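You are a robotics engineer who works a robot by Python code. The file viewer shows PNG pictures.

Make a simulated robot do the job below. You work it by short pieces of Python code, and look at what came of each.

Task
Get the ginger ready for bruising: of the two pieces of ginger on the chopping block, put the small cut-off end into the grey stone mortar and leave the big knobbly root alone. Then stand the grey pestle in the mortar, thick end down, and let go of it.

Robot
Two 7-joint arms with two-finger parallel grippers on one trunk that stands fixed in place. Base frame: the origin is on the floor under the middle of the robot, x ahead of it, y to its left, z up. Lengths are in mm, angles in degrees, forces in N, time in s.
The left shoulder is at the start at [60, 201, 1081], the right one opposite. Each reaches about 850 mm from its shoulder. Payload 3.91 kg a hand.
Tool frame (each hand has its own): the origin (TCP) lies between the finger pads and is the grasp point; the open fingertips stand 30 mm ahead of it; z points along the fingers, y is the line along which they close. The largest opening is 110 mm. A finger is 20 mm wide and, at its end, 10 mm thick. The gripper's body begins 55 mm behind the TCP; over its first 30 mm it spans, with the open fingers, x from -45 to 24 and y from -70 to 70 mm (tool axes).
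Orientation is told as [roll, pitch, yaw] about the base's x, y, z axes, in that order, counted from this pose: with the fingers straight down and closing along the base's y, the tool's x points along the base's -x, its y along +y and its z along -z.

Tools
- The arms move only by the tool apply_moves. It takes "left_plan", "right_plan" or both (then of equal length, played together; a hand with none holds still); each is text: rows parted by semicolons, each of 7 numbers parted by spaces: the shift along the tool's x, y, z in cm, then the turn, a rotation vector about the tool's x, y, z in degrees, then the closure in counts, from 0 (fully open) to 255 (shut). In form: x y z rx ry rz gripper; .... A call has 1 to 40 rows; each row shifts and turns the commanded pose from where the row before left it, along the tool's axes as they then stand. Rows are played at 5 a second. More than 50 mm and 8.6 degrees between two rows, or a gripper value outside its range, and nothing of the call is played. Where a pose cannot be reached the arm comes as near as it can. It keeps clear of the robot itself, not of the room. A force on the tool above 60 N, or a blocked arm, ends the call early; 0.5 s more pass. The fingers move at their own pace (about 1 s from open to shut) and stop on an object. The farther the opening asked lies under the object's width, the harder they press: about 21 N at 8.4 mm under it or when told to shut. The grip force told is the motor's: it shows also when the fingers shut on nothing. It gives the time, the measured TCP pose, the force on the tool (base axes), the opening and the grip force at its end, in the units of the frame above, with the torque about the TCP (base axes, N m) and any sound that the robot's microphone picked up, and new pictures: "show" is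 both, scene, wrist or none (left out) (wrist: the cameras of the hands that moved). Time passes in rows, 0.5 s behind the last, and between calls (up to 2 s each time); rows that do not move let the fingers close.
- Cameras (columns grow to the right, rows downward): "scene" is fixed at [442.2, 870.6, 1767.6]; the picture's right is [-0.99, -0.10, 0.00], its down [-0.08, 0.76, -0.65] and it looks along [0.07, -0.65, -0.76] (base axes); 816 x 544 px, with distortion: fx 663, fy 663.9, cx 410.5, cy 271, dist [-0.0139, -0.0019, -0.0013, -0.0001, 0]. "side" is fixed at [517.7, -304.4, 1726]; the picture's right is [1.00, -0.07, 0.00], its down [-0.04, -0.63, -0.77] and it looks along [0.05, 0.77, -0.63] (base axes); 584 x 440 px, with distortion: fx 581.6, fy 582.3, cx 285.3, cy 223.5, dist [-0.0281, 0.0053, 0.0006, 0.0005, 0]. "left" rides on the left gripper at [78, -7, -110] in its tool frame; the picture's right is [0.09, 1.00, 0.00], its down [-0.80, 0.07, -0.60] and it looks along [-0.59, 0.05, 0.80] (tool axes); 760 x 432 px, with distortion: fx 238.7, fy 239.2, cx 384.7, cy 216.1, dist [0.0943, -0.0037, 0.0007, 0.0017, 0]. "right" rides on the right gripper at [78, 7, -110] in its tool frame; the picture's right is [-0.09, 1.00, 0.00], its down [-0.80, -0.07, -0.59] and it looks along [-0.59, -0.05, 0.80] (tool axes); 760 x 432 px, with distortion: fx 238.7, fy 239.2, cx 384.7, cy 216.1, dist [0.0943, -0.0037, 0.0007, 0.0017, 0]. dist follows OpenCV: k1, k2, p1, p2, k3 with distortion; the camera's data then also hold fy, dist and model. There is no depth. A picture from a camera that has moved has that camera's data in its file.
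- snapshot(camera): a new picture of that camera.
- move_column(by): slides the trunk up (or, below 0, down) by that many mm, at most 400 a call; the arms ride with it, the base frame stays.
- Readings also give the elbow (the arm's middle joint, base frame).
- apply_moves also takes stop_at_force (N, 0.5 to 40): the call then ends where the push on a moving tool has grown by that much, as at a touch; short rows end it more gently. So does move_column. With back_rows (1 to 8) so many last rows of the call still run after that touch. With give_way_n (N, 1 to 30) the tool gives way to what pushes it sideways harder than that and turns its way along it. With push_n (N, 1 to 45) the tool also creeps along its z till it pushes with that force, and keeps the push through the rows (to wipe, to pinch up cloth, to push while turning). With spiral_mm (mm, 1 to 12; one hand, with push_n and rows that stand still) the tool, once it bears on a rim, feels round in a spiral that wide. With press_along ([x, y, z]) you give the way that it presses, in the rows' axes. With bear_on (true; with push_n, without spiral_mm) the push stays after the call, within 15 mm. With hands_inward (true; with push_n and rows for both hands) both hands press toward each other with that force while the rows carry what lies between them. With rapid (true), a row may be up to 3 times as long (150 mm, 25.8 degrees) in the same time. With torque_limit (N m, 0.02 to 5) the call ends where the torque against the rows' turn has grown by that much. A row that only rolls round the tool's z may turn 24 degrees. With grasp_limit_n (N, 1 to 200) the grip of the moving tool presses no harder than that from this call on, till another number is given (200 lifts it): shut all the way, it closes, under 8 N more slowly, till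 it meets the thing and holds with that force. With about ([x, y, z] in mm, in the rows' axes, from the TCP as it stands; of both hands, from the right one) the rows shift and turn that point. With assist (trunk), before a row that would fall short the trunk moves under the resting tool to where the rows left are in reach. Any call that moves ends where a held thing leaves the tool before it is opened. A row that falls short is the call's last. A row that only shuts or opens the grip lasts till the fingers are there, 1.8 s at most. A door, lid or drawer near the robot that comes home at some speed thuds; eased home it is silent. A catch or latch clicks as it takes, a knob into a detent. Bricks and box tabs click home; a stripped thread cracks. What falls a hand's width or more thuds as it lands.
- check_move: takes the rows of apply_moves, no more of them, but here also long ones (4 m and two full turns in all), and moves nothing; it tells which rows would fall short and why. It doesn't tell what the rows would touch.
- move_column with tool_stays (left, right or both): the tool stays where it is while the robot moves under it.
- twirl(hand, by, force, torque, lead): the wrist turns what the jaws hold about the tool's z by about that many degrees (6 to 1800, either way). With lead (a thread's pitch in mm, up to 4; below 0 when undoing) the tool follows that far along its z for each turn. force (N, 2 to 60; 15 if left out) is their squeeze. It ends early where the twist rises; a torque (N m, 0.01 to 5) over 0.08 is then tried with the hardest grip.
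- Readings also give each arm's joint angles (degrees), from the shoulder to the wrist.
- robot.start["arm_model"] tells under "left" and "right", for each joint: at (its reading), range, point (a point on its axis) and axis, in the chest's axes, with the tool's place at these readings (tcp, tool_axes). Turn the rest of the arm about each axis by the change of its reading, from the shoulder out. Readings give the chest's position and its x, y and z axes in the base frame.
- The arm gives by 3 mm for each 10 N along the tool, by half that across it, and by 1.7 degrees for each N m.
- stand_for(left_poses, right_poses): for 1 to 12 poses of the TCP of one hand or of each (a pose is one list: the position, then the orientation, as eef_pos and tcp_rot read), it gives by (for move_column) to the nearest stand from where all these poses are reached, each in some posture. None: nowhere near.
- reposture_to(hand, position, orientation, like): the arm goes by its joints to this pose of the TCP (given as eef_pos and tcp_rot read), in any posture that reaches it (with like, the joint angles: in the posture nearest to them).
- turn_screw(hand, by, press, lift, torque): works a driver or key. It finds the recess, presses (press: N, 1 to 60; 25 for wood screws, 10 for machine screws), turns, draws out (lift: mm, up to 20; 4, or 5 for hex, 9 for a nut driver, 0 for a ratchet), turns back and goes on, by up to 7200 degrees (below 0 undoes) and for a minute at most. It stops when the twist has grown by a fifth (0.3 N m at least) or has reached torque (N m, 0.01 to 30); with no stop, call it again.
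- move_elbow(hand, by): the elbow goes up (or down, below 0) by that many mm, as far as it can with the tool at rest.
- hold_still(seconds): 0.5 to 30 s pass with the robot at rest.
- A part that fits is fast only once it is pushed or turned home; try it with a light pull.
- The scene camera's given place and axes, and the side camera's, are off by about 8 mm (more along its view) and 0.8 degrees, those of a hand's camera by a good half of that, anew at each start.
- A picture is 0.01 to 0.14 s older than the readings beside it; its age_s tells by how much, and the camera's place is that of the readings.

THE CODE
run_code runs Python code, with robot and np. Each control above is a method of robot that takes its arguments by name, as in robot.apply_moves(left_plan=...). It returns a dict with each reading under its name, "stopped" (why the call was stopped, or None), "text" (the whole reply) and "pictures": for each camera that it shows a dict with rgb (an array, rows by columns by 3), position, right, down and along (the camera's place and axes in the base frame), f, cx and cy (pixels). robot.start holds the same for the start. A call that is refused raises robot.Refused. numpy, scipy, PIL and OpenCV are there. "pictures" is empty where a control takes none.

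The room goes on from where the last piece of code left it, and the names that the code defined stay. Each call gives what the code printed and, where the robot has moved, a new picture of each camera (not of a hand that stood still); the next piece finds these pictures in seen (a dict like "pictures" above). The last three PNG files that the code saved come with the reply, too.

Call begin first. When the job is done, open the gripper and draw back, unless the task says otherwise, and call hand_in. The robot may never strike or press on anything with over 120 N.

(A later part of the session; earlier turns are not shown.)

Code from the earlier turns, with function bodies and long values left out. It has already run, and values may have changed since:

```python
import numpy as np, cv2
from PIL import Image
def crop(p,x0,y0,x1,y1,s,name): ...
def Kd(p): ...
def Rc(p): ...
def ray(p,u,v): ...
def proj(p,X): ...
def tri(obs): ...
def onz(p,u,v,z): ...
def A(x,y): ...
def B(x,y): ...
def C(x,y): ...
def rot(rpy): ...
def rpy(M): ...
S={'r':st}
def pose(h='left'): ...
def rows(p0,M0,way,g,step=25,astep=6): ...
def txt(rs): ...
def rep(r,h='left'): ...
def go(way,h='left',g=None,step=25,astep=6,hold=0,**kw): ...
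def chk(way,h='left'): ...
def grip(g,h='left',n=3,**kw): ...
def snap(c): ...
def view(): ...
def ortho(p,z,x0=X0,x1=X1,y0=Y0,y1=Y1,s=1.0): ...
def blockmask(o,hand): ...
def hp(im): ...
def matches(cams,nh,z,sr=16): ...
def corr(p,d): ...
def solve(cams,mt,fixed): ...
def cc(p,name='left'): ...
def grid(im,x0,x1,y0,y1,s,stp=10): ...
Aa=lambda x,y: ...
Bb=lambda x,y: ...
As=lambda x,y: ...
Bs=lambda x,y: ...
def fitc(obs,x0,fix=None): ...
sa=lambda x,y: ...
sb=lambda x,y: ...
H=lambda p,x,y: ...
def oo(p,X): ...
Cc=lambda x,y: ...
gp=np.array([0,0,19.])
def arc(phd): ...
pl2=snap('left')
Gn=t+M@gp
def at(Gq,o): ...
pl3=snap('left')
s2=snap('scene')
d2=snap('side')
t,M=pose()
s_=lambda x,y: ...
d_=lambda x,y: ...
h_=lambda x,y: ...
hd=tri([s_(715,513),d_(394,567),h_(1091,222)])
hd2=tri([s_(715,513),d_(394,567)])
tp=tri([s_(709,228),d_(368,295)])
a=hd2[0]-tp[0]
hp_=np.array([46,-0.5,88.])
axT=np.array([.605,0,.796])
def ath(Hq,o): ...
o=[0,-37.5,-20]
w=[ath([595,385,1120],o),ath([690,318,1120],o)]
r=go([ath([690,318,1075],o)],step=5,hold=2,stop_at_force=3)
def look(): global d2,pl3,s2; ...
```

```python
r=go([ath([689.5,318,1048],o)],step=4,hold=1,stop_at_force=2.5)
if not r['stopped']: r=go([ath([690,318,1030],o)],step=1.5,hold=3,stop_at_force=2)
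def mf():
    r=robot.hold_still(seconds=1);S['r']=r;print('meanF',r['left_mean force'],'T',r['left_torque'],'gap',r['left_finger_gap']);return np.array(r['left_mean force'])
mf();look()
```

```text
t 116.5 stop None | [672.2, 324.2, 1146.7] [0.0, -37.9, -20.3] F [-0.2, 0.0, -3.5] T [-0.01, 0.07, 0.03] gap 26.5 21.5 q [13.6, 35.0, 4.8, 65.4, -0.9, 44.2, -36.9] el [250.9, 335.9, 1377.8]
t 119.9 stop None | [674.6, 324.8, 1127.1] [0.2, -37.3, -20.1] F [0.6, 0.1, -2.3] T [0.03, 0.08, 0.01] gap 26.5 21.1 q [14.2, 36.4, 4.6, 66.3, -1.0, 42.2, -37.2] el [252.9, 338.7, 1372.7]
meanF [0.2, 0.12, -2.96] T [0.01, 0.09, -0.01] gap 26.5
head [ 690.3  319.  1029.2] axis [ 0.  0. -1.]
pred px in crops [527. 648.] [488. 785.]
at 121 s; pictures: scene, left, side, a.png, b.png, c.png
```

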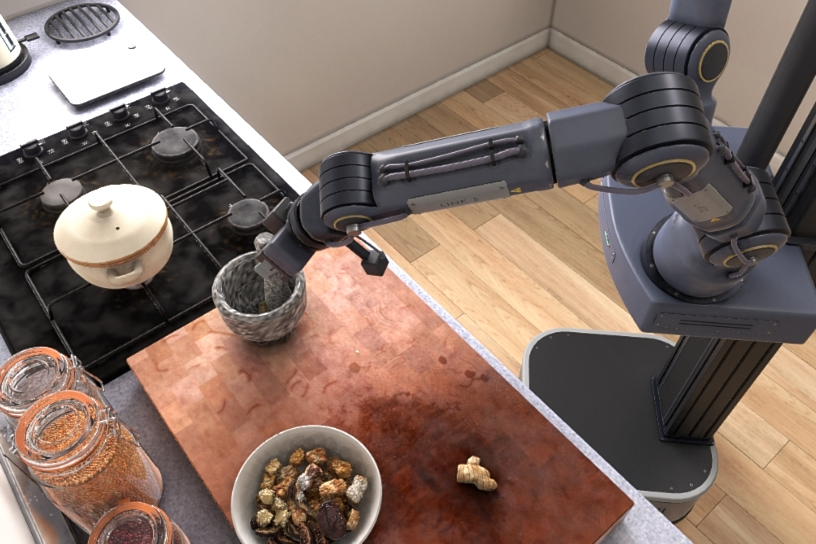

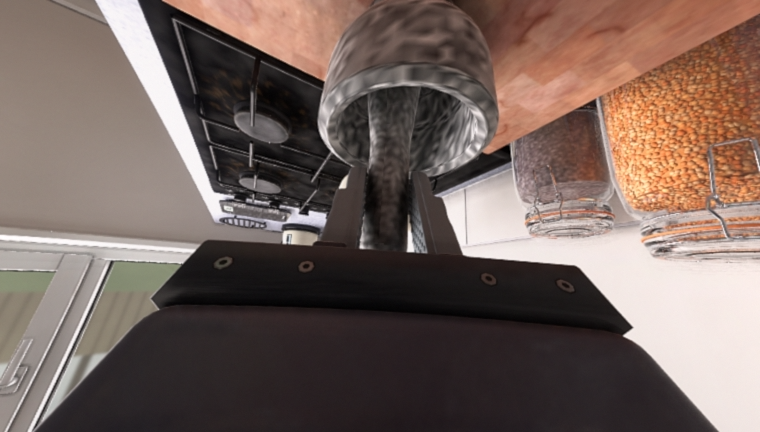

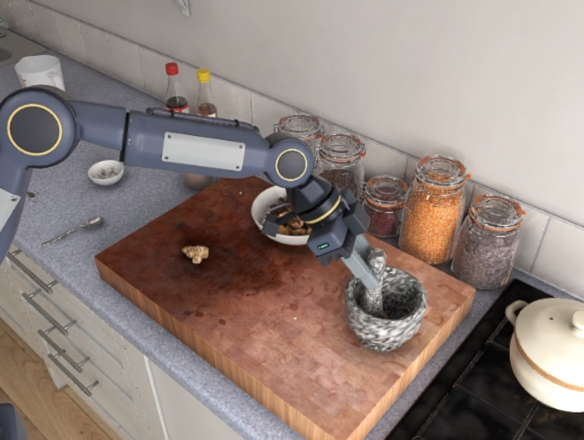

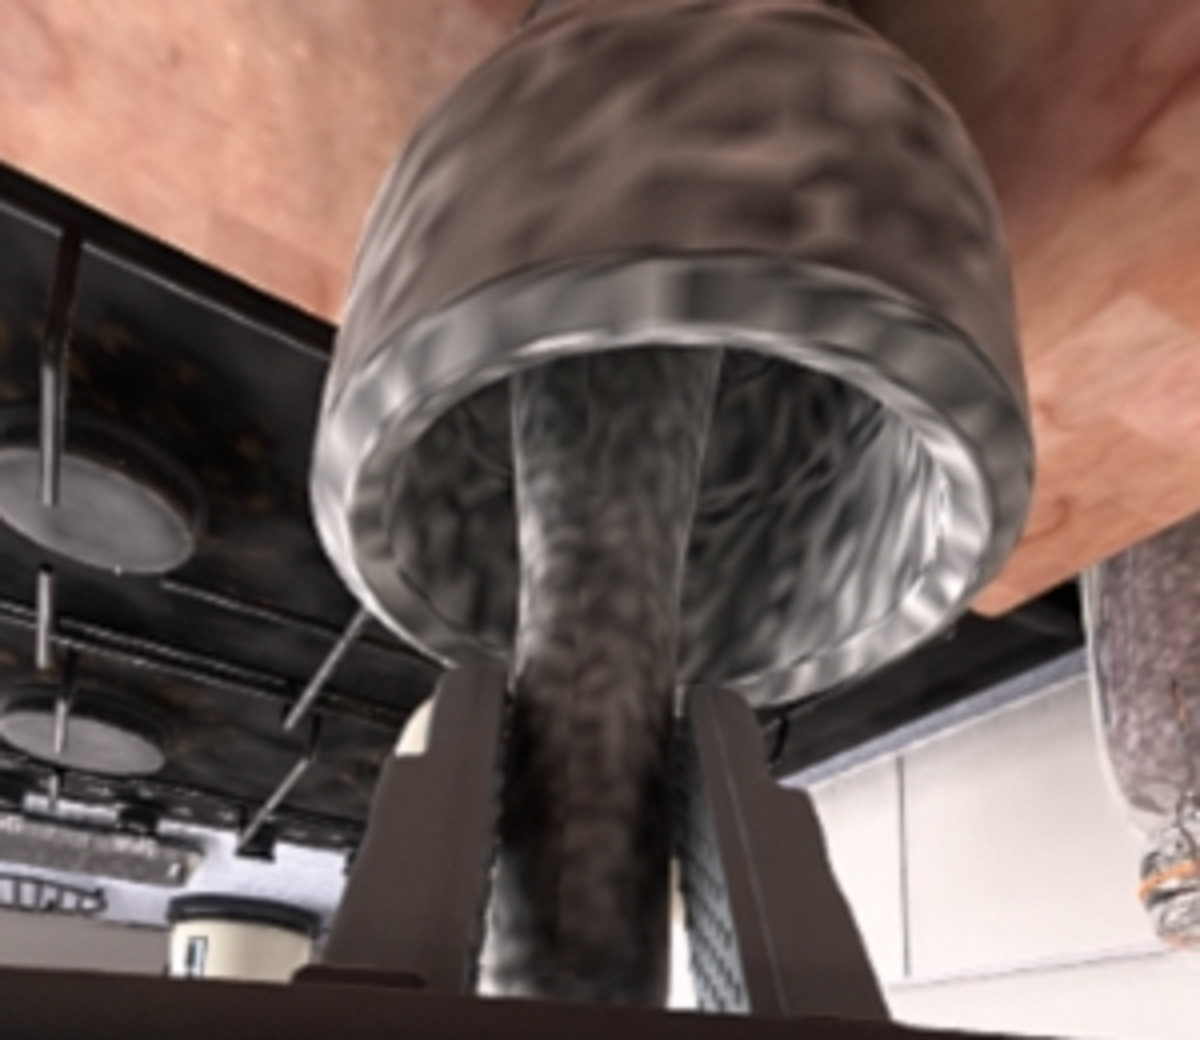

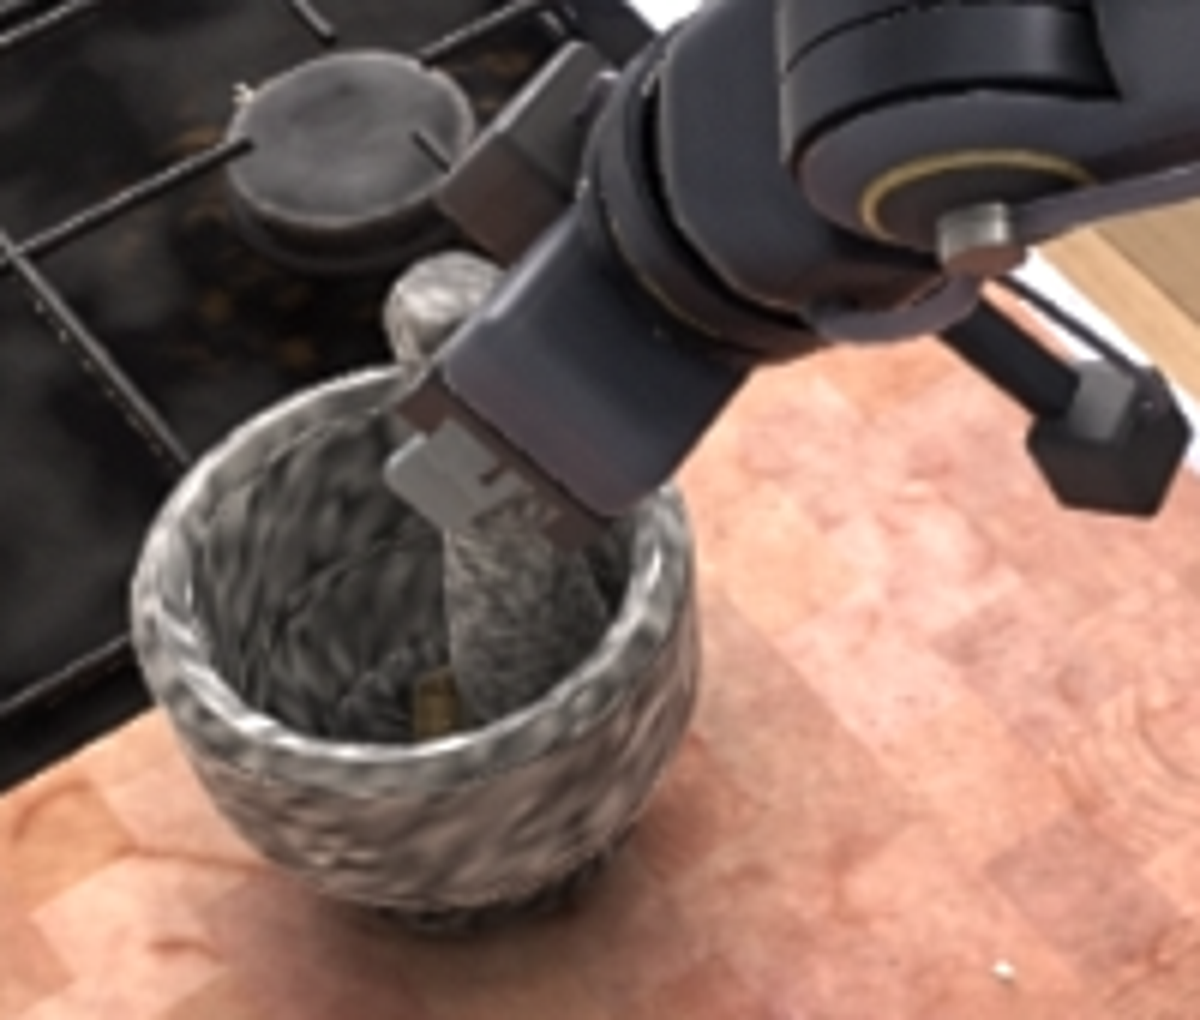

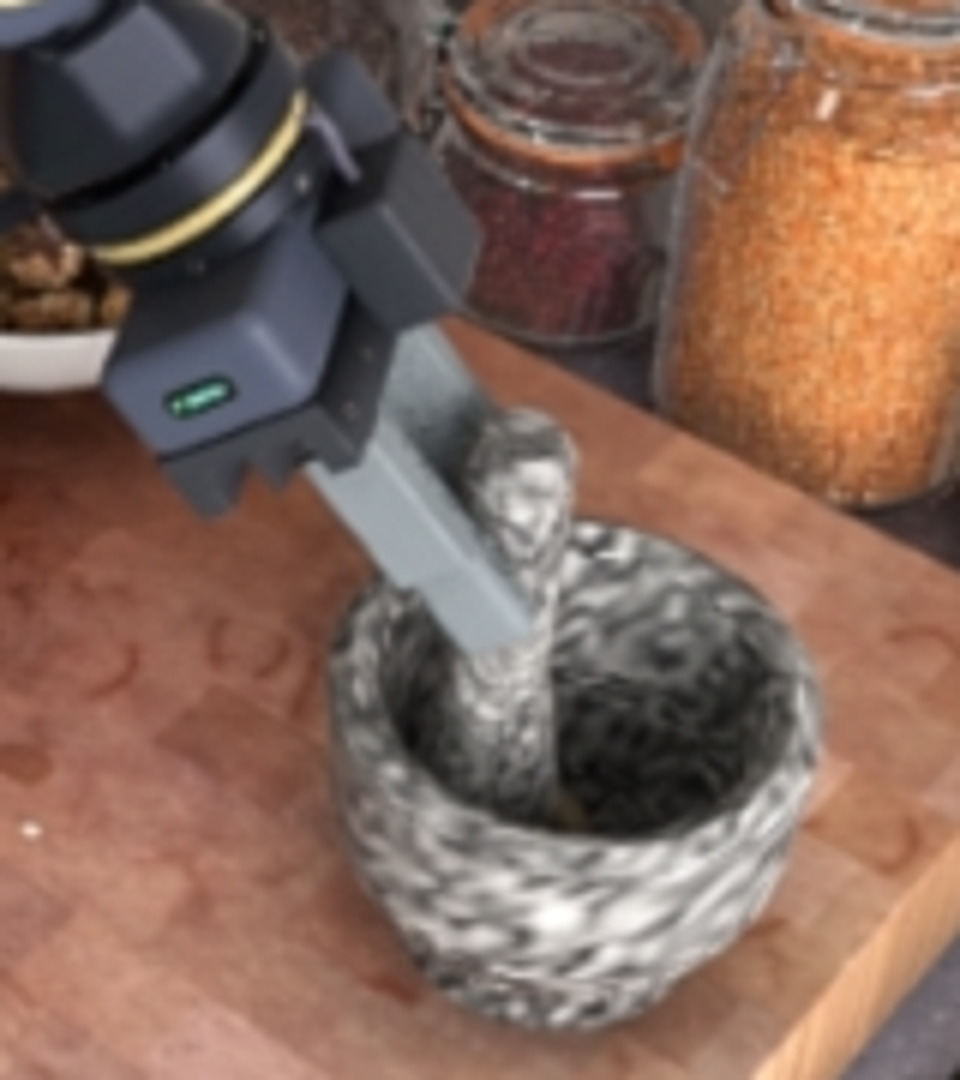

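```python
r=go([ath([697,321,1026.5],o)],step=1,hold=2,stop_at_force=2)
mf()
if not r['stopped']: r=go([ath([698,321.5,1014],o)],step=0.8,hold=2,stop_at_force=1.8)
mf();look()
```

```text
t 123.1 stop None | [680.9, 329.0, 1124.5] [0.2, -37.3, -20.1] F [0.1, 0.2, -2.2] T [-0.01, 0.06, 0.0] gap 26.5 21.1 q [14.4, 37.9, 4.7, 63.9, -0.9, 43.1, -37.5] el [258.9, 339.1, 1367.4]
meanF [0.09, -0.01, -3.12] T [0.01, 0.05, -0.02] gap 26.5
t 127.2 stop stopped in row 13 (left hand): the force on the tool changed by as much as was asked; the commanded pose now lies on the row's line, as far along as the tool got | [683.2, 327.7, 1116.2] [0.1, -37.3, -20.1] F [0.3, 1.0, -2.3] T [-0.03, 0.07, 0.0] gap 26.5 20.8 q [14.7, 38.6, 4.7, 64.3, -0.9, 42.1, -37.8] el [263.9, 343.6, 1363.7]
meanF [0.04, -0.04, -2.99] T [0.07, 0.07, 0.01] gap 26.5
head [ 699.   321.9 1018.3] axis [ 0.  0. -1.]
pred px in crops [496. 682.] [515. 803.]
at 128 s; pictures: scene, left, side, a.png, b.png, c.png
```

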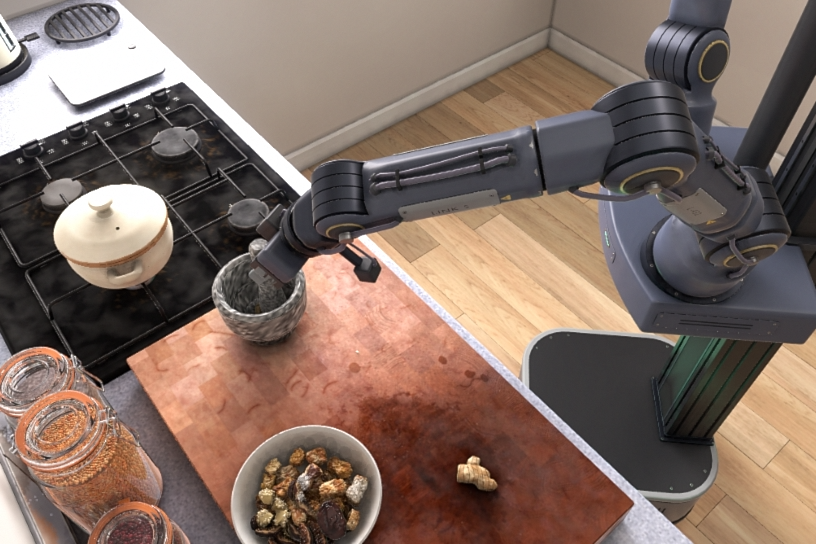

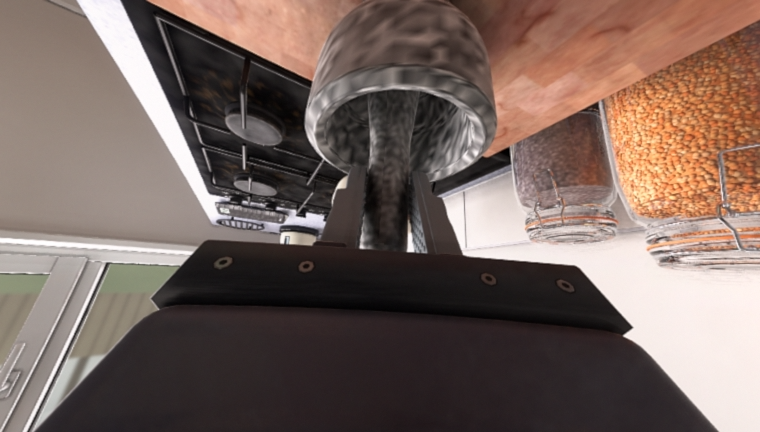

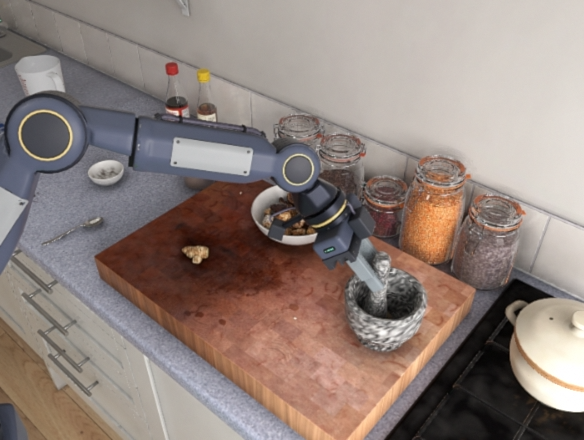

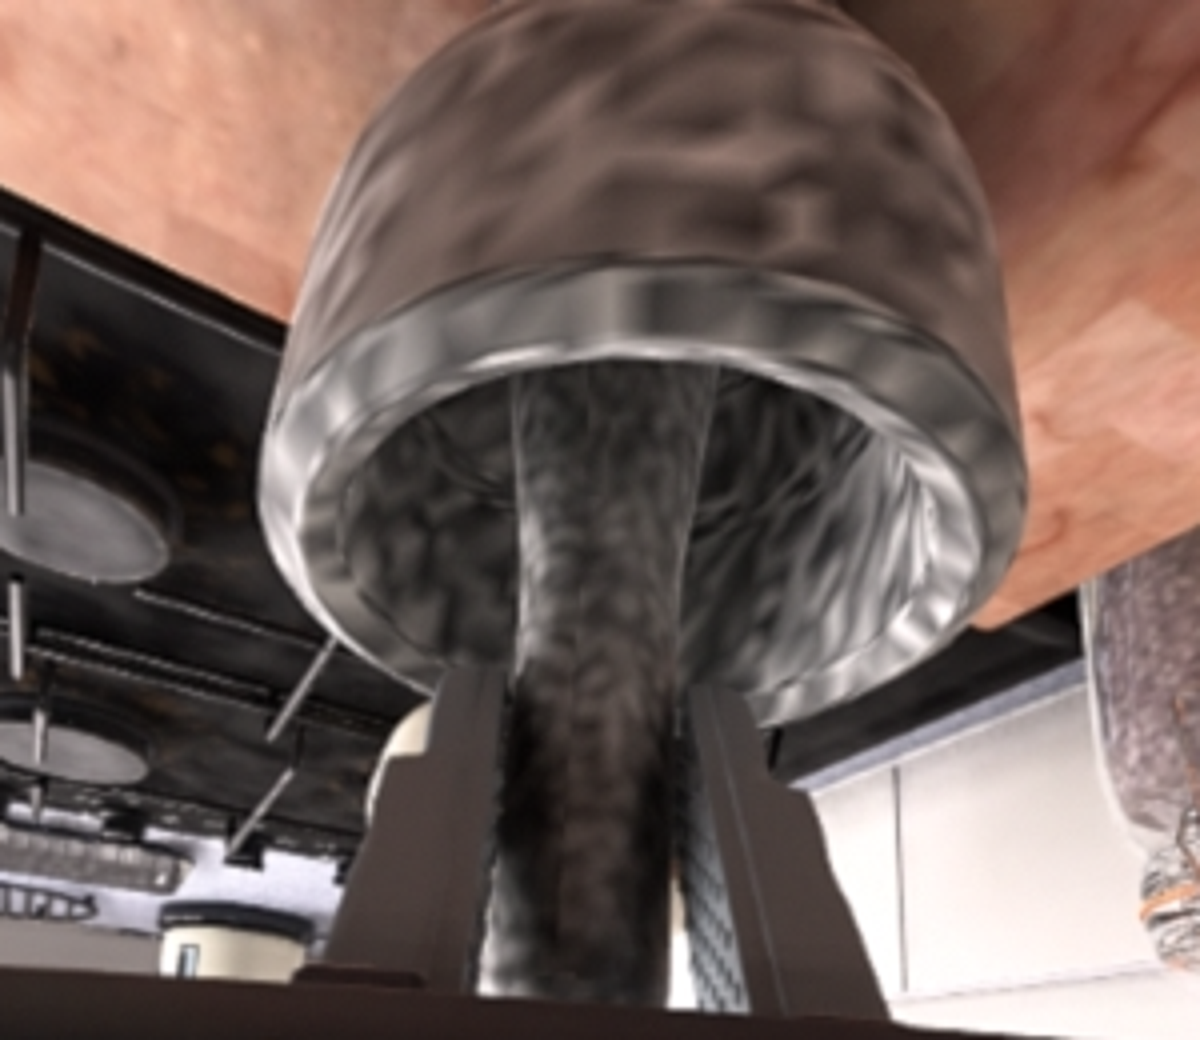

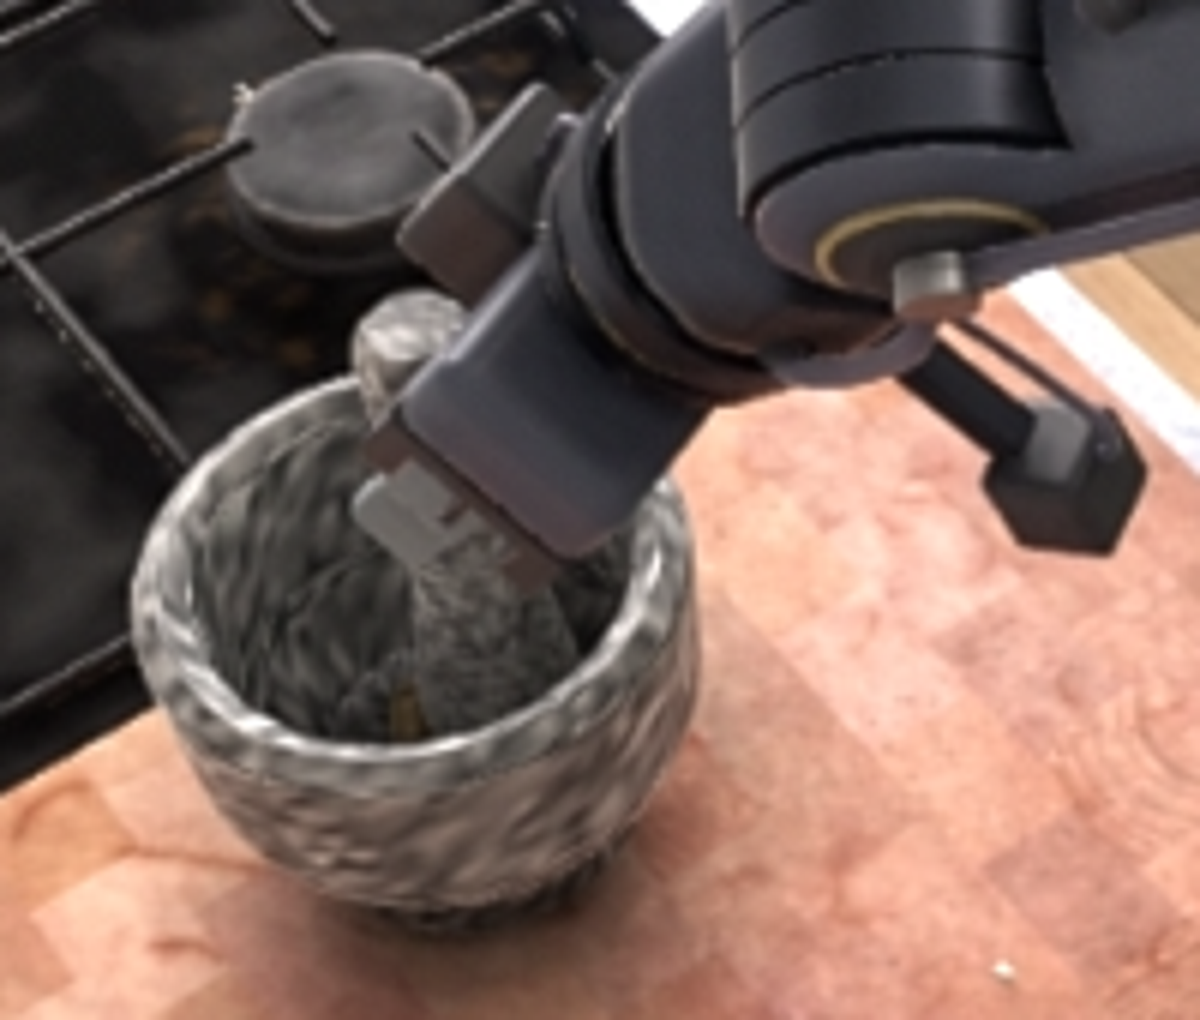

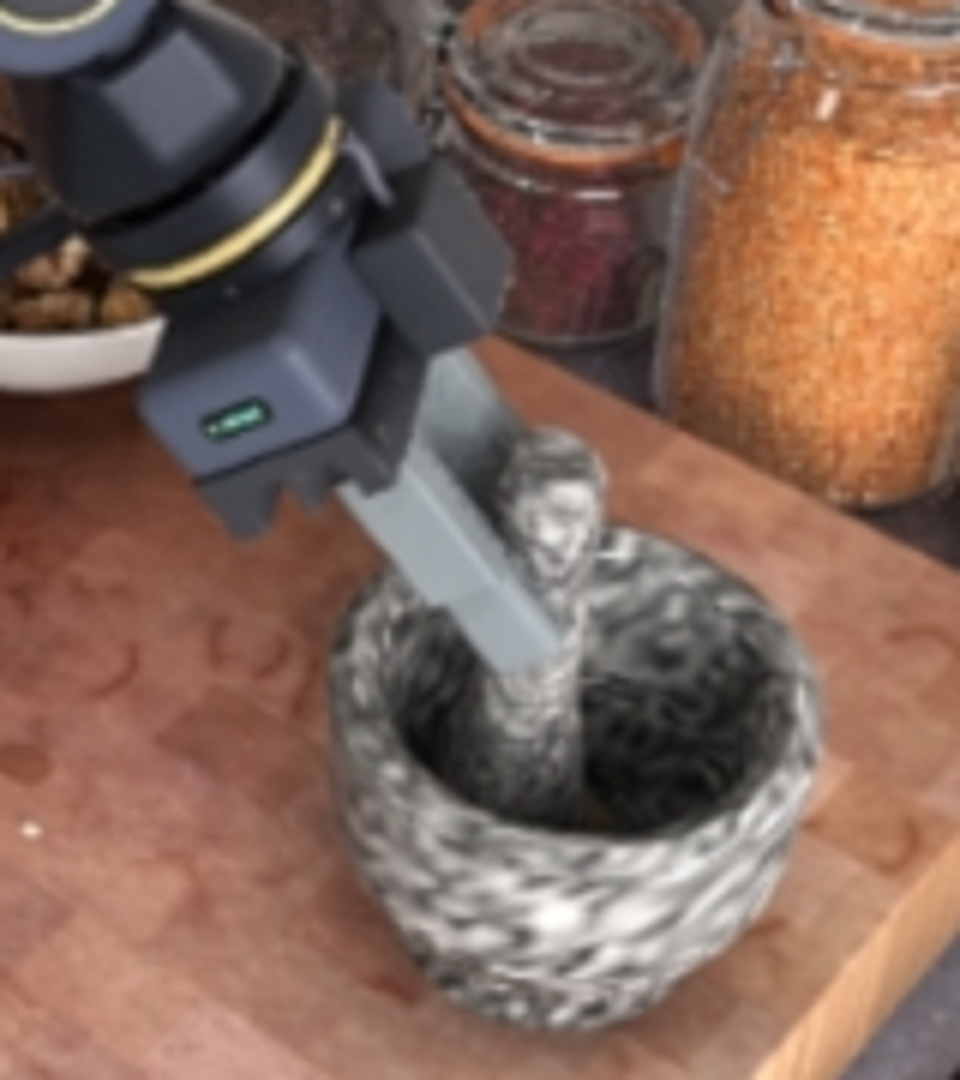

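```python
sp=hp_+7*axT
t,M=pose();Sc=t+M@sp;print(Sc)
def ats(Sq,tilt): Mq=rot([0,-37.3-tilt,-20]);return np.array(Sq,float)-Mq@sp,Mq
Sq=Sc+[1,0,1.8]
w=[ats(Sq,a) for a in np.arange(1.5,19.6,1.5)]
chk([ats(Sq,15),ats(Sq,30)])
r=go(w,step=4,astep=2,hold=2,stop_at_force=2.5)
mf();look()
```

```text
[ 698.96428385  321.88307237 1011.32319328]
every row is in reach
t 131.3 stop None | [649.4, 340.5, 1107.0] [-0.8, -56.8, -19.5] F [-1.0, 0.8, -3.1] T [0.05, 0.09, 0.03] gap 26.5 21.1 q [41.6, 34.8, 32.3, 85.3, 15.4, 16.8, -64.8] el [207.2, 416.3, 1352.0]
meanF [0.1, 0.02, -2.88] T [0.03, 0.04, 0.01] gap 26.5
head [ 694.6  322.9 1020.3] axis [ 0.31 -0.12 -0.94]
pred px in crops [511. 682.] [499. 796.]
at 132 s; pictures: scene, left, side, a.png, b.png, c.png
```

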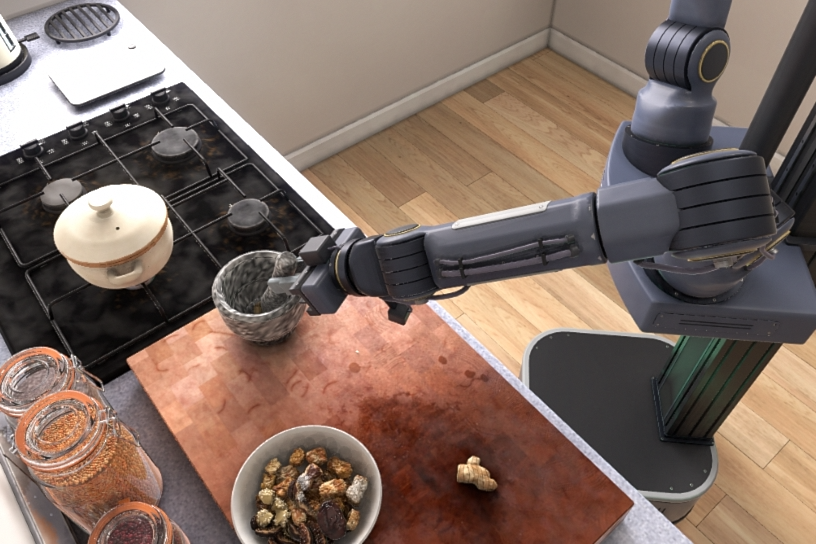

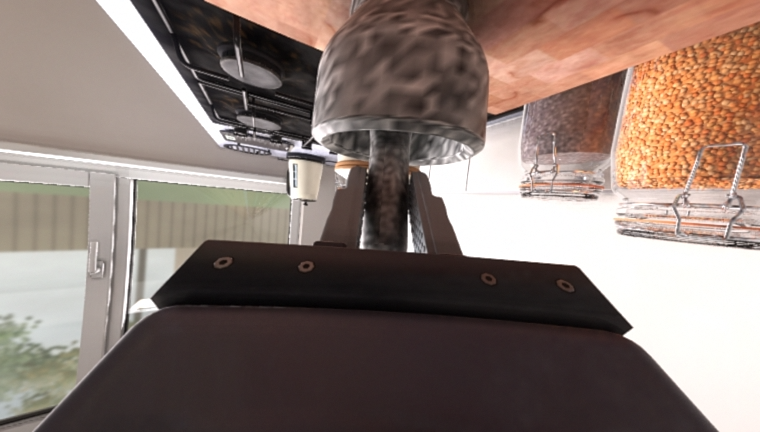

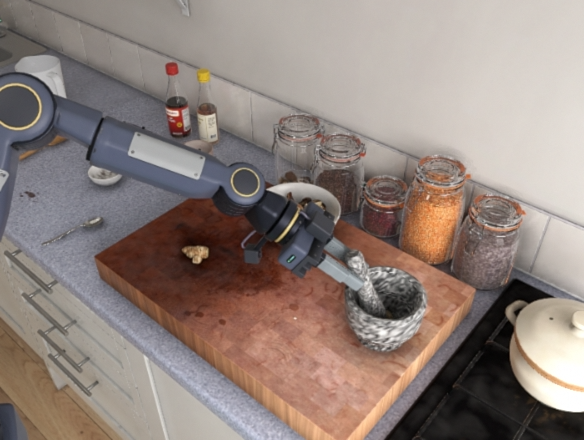

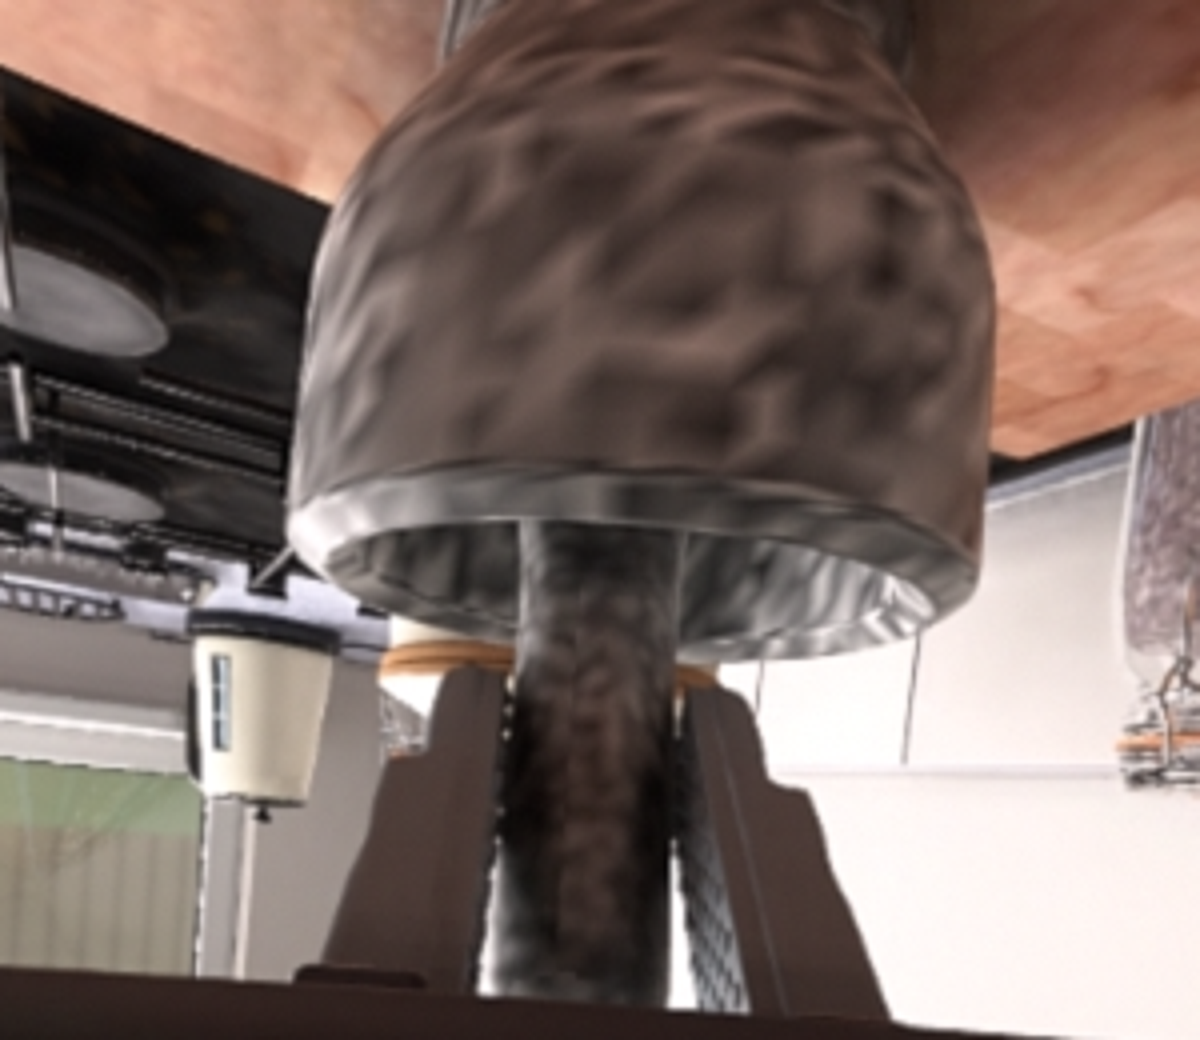

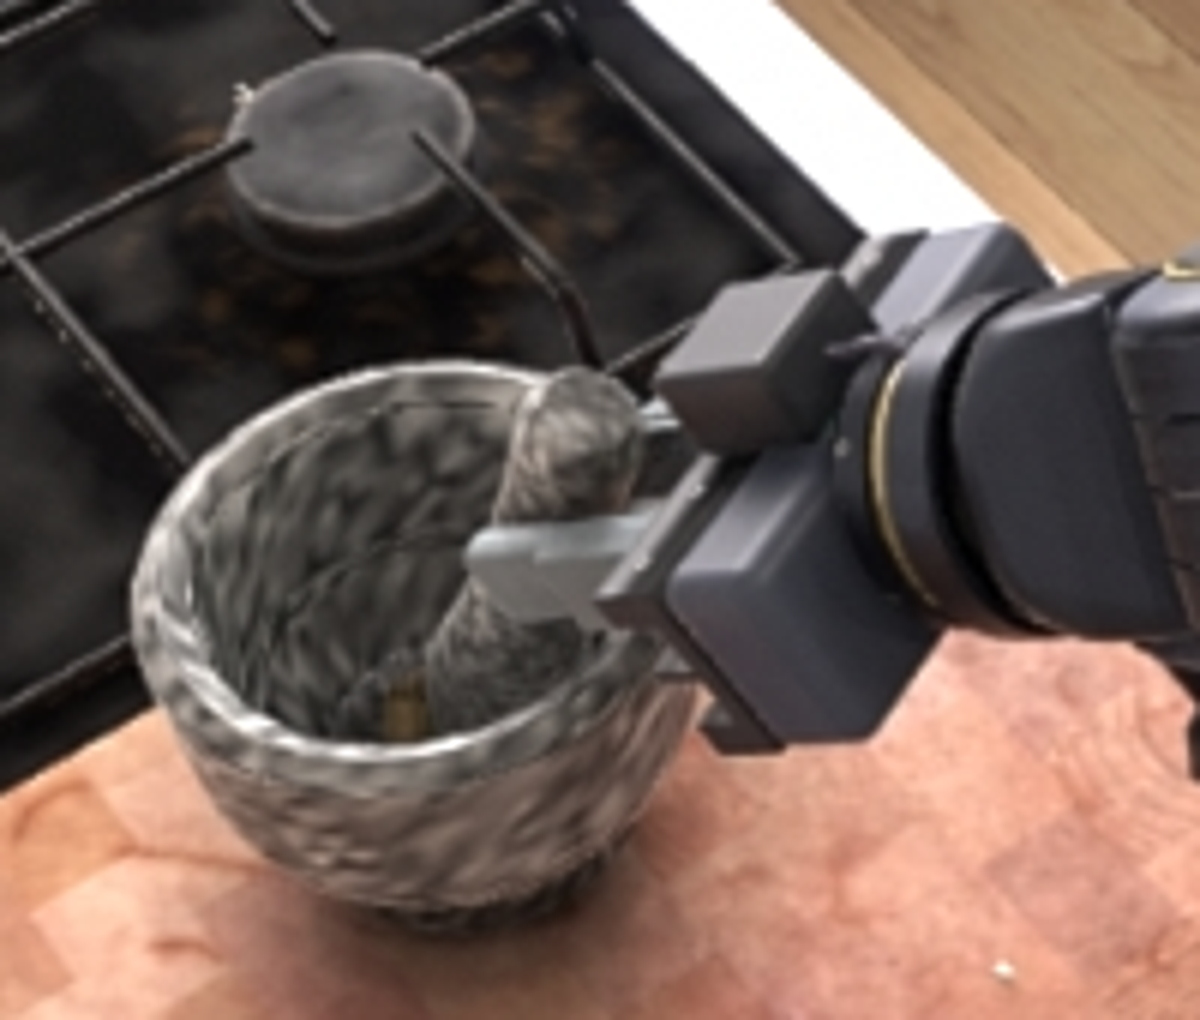

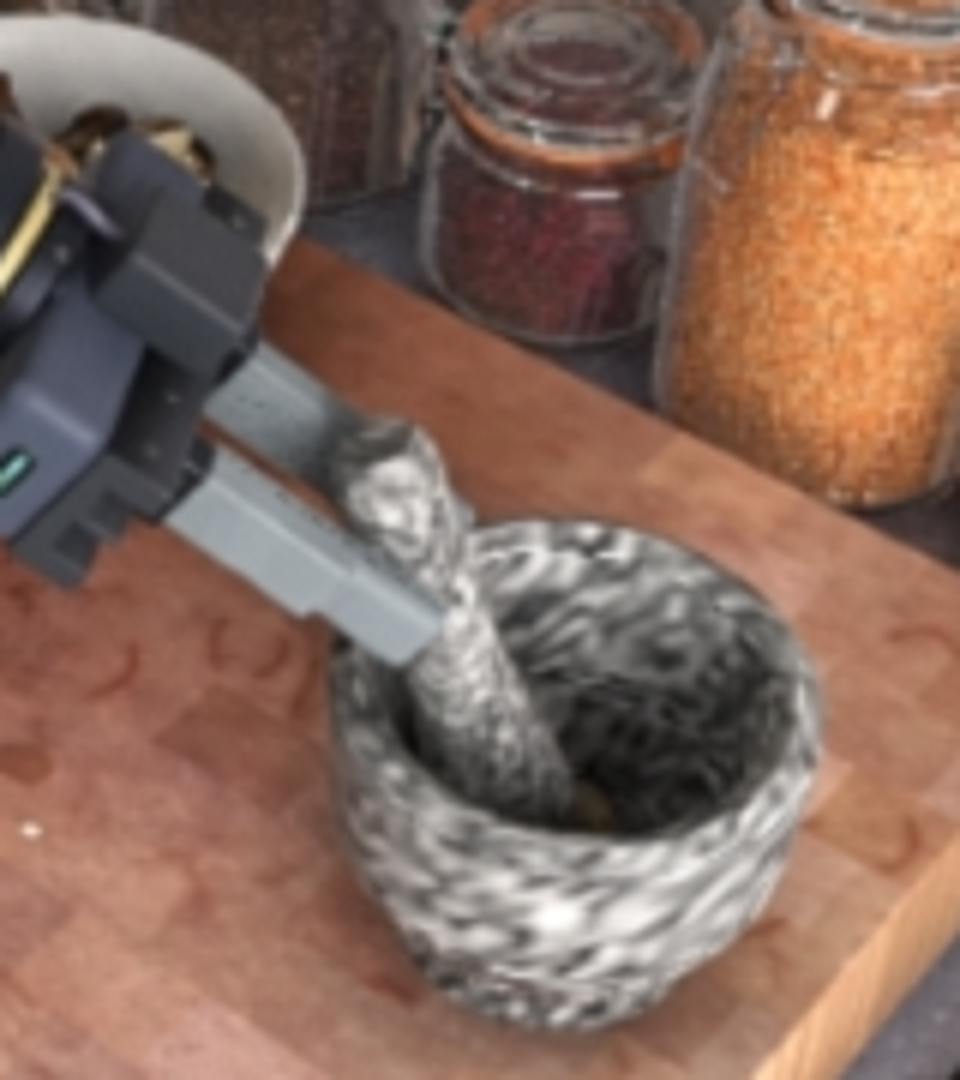

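```python
Sq=np.array([699.5,322.5,1012.5])
w=[ats(Sq,a) for a in np.arange(20.2,30,0.6)]
r=go(w,step=4,astep=2,hold=2,stop_at_force=1.8)
mf();look()
t,M=pose();Hh=t+M@hp_;a_=M@axT
th=np.radians(np.arange(120,220,2));rim=np.c_[711.5+51*np.cos(th),322.5+51*np.sin(th),np.full(len(th),1061)]
dist=np.linalg.norm(np.cross(rim-Hh,a_),axis=1);print('rim-axis',dist.min(),np.degrees(th[dist.argmin()]),'tilt',np.degrees(np.arccos(-a_[2])),'low tip',t+M@[10,0,30])
```

```text
t 133.4 stop stopped in row 3 (left hand): the force on the tool changed by as much as was asked; the commanded pose now lies on the row's line, as far along as the tool got | [650.5, 341.1, 1105.2] [0.1, -58.2, -20.1] F [-0.3, 0.1, -1.8] T [0.04, 0.11, 0.0] gap 26.5 21.1 q [43.5, 35.8, 34.9, 85.9, 15.8, 15.1, -66.9] el [203.4, 422.4, 1345.4]
meanF [-0.1, 0.0, -2.65] T [0.06, 0.12, 0.03] gap 26.5
head [ 699.   320.9 1019.5] axis [ 0.34 -0.12 -0.93]
pred px in crops [496. 676.] [516. 802.]
rim-axis 21.772442571956628 170.0 tilt 20.990272826195245 low tip [ 670.6132262   331.69790296 1080.69242328]
at 134 s; pictures: scene, side, a.png, b.png, c.png
```

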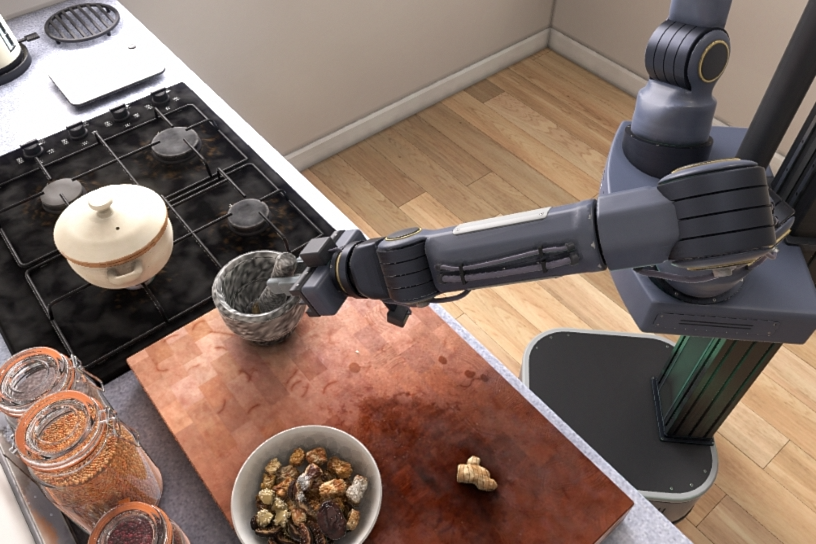

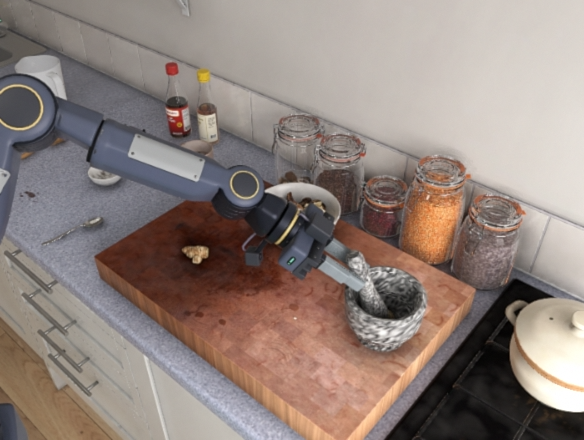

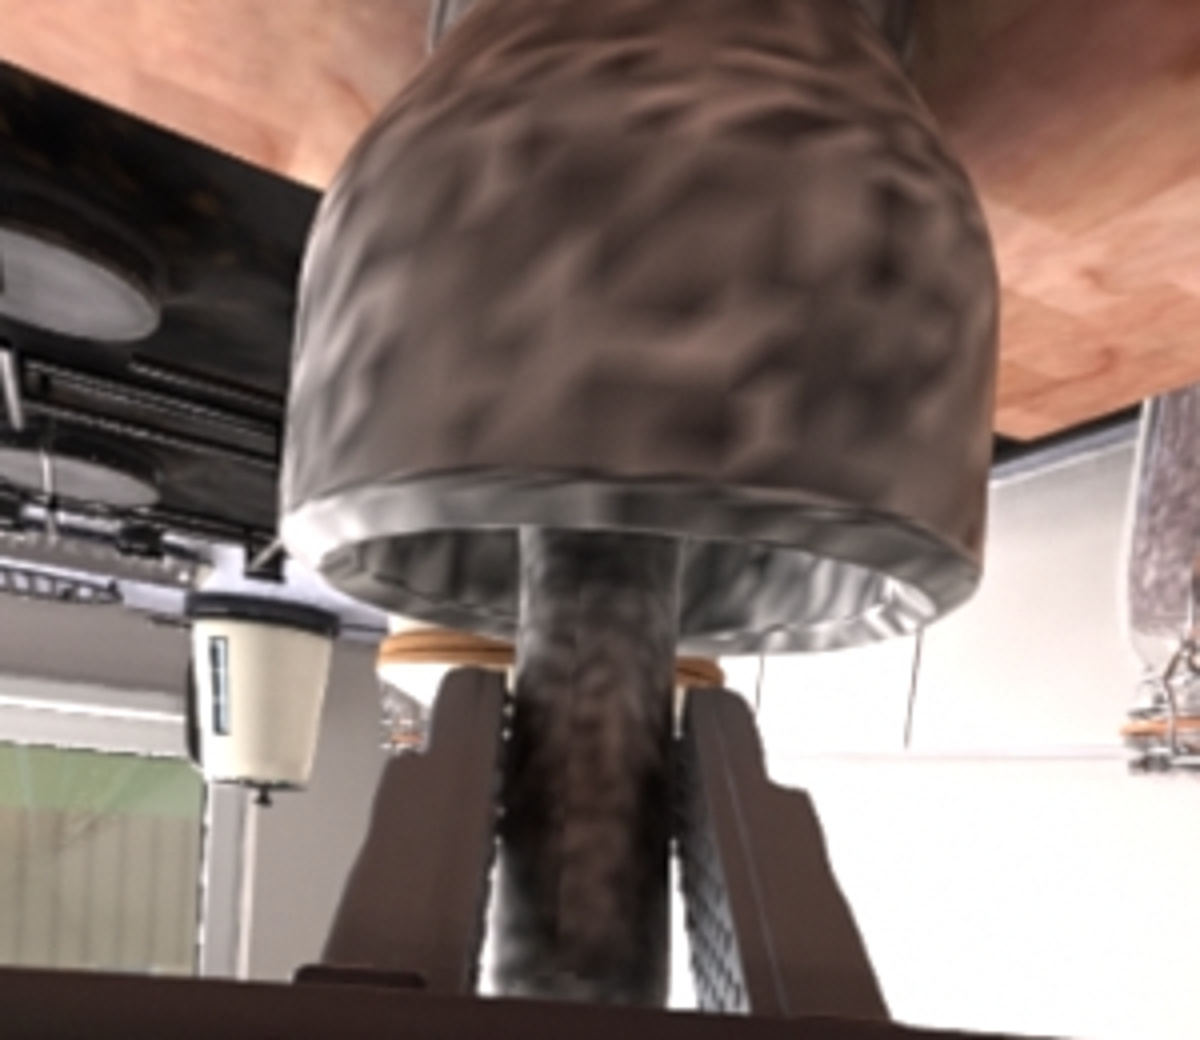

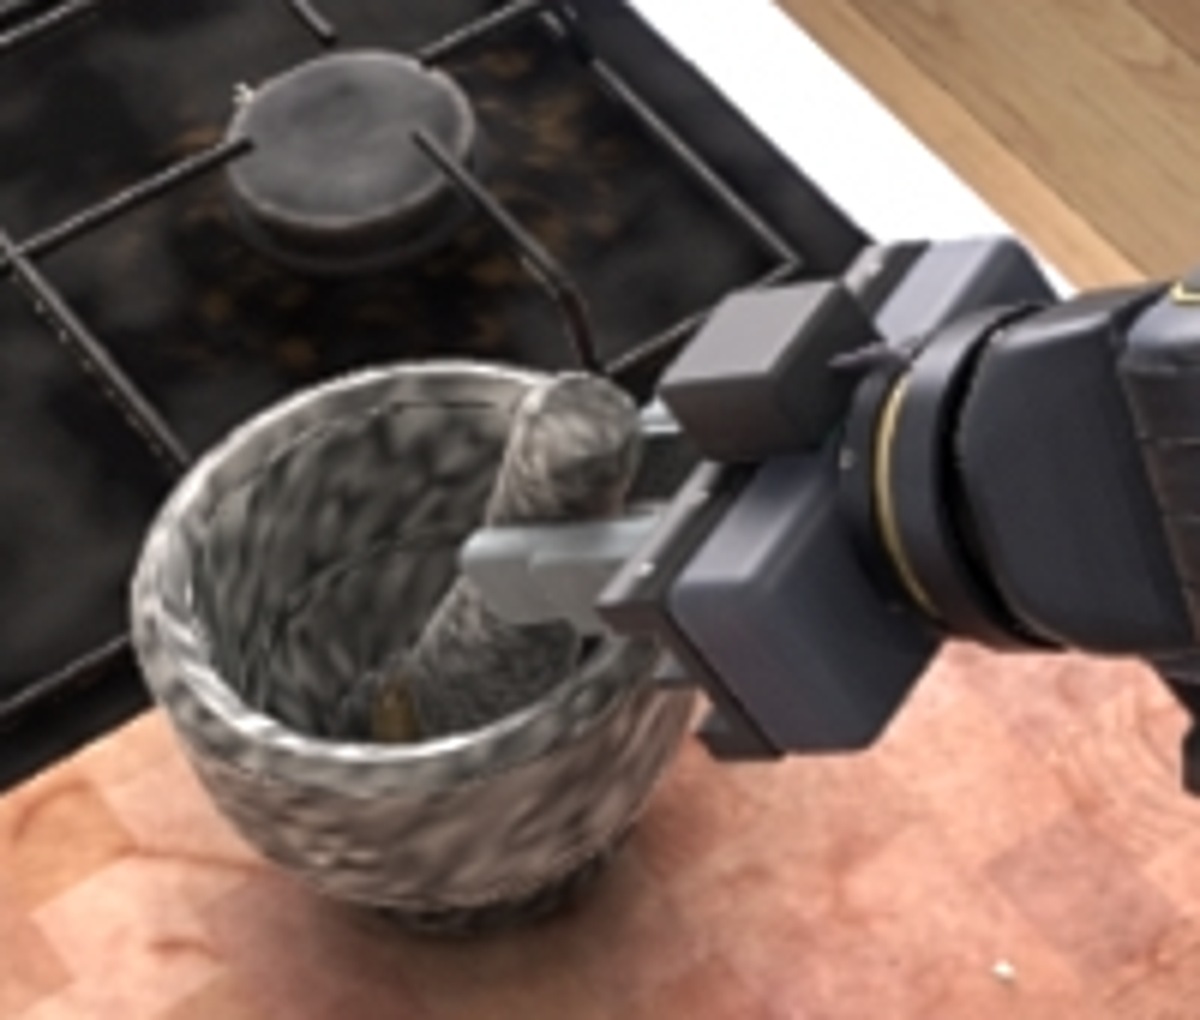

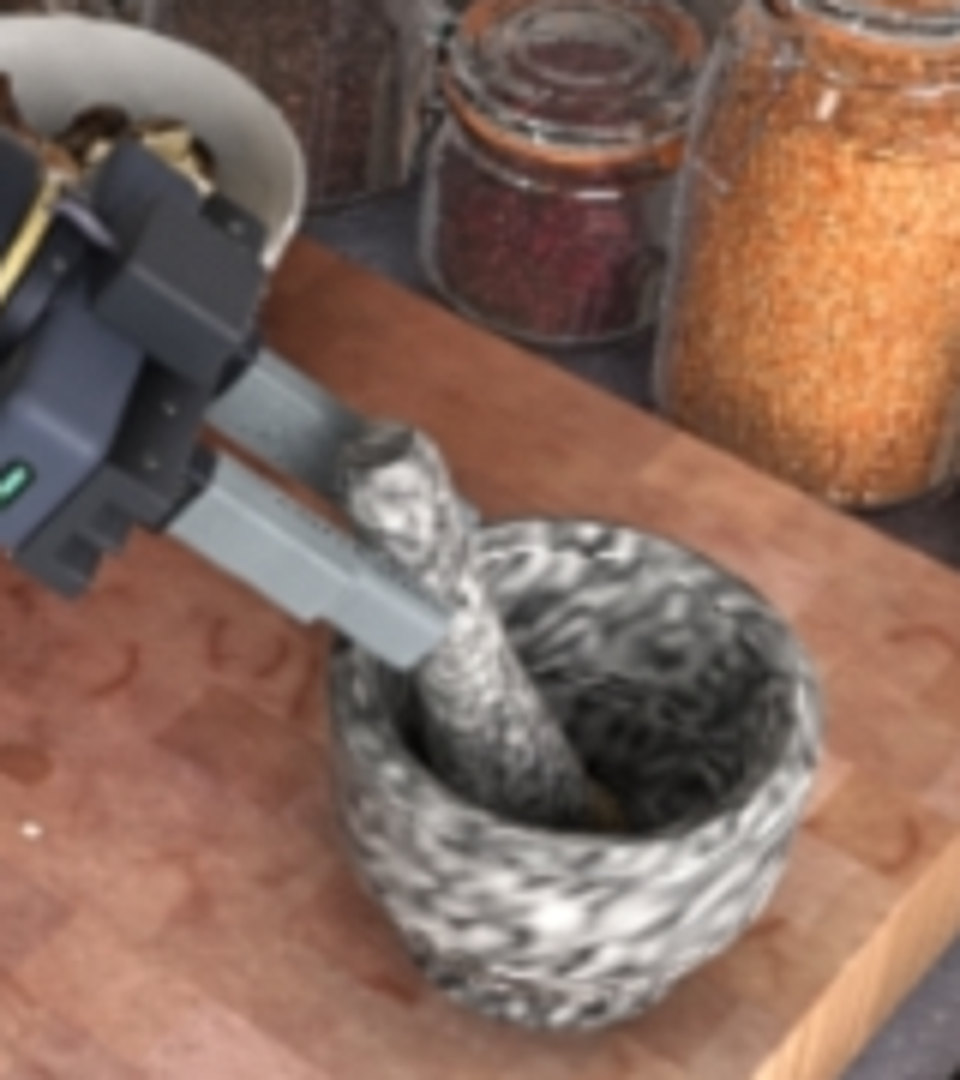

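```python
def gapinfo():
    t,M=pose();Hh=t+M@hp_;a_=M@axT
    dist=np.linalg.norm(np.cross(rim-Hh,a_),axis=1);print('rim-axis',dist.min().round(1),np.degrees(th[dist.argmin()]),'tilt',np.degrees(np.arccos(-a_[2])).round(1),'low tip',(t+M@[10,0,30]).round(1),'S',(t+M@sp).round(1))
t,M=pose();Sc=t+M@sp
w=[ats(Sc+[0,0,1.0]+np.array([-.94,.34,0])*0.2*(a-21),a) for a in np.arange(21,29.1,0.6)]
r=go(w,step=4,astep=2,hold=2,stop_at_force=2.2)
mf();look();gapinfo()
```

```text
t 137.7 stop None | [639.4, 344.3, 1097.9] [0.0, -66.1, -20.1] F [0.8, 0.0, -1.8] T [0.08, 0.05, -0.01] gap 26.5 20.0 q [58.6, 42.9, 53.4, 91.4, 16.1, 6.9, -77.9] el [179.5, 468.6, 1301.9]
meanF [-0.34, 0.16, -1.85] T [0.04, 0.03, 0.01] gap 26.5
head [ 697.3  322.7 1020.2] axis [ 0.45 -0.17 -0.88]
pred px in crops [500. 681.] [509. 796.]
rim-axis 13.0 166.0 tilt 28.9 low tip [ 661.4  336.4 1076.6] S [ 700.5  321.6 1014.1]
at 139 s; pictures: scene, left, side, a.png, b.png, c.png
```

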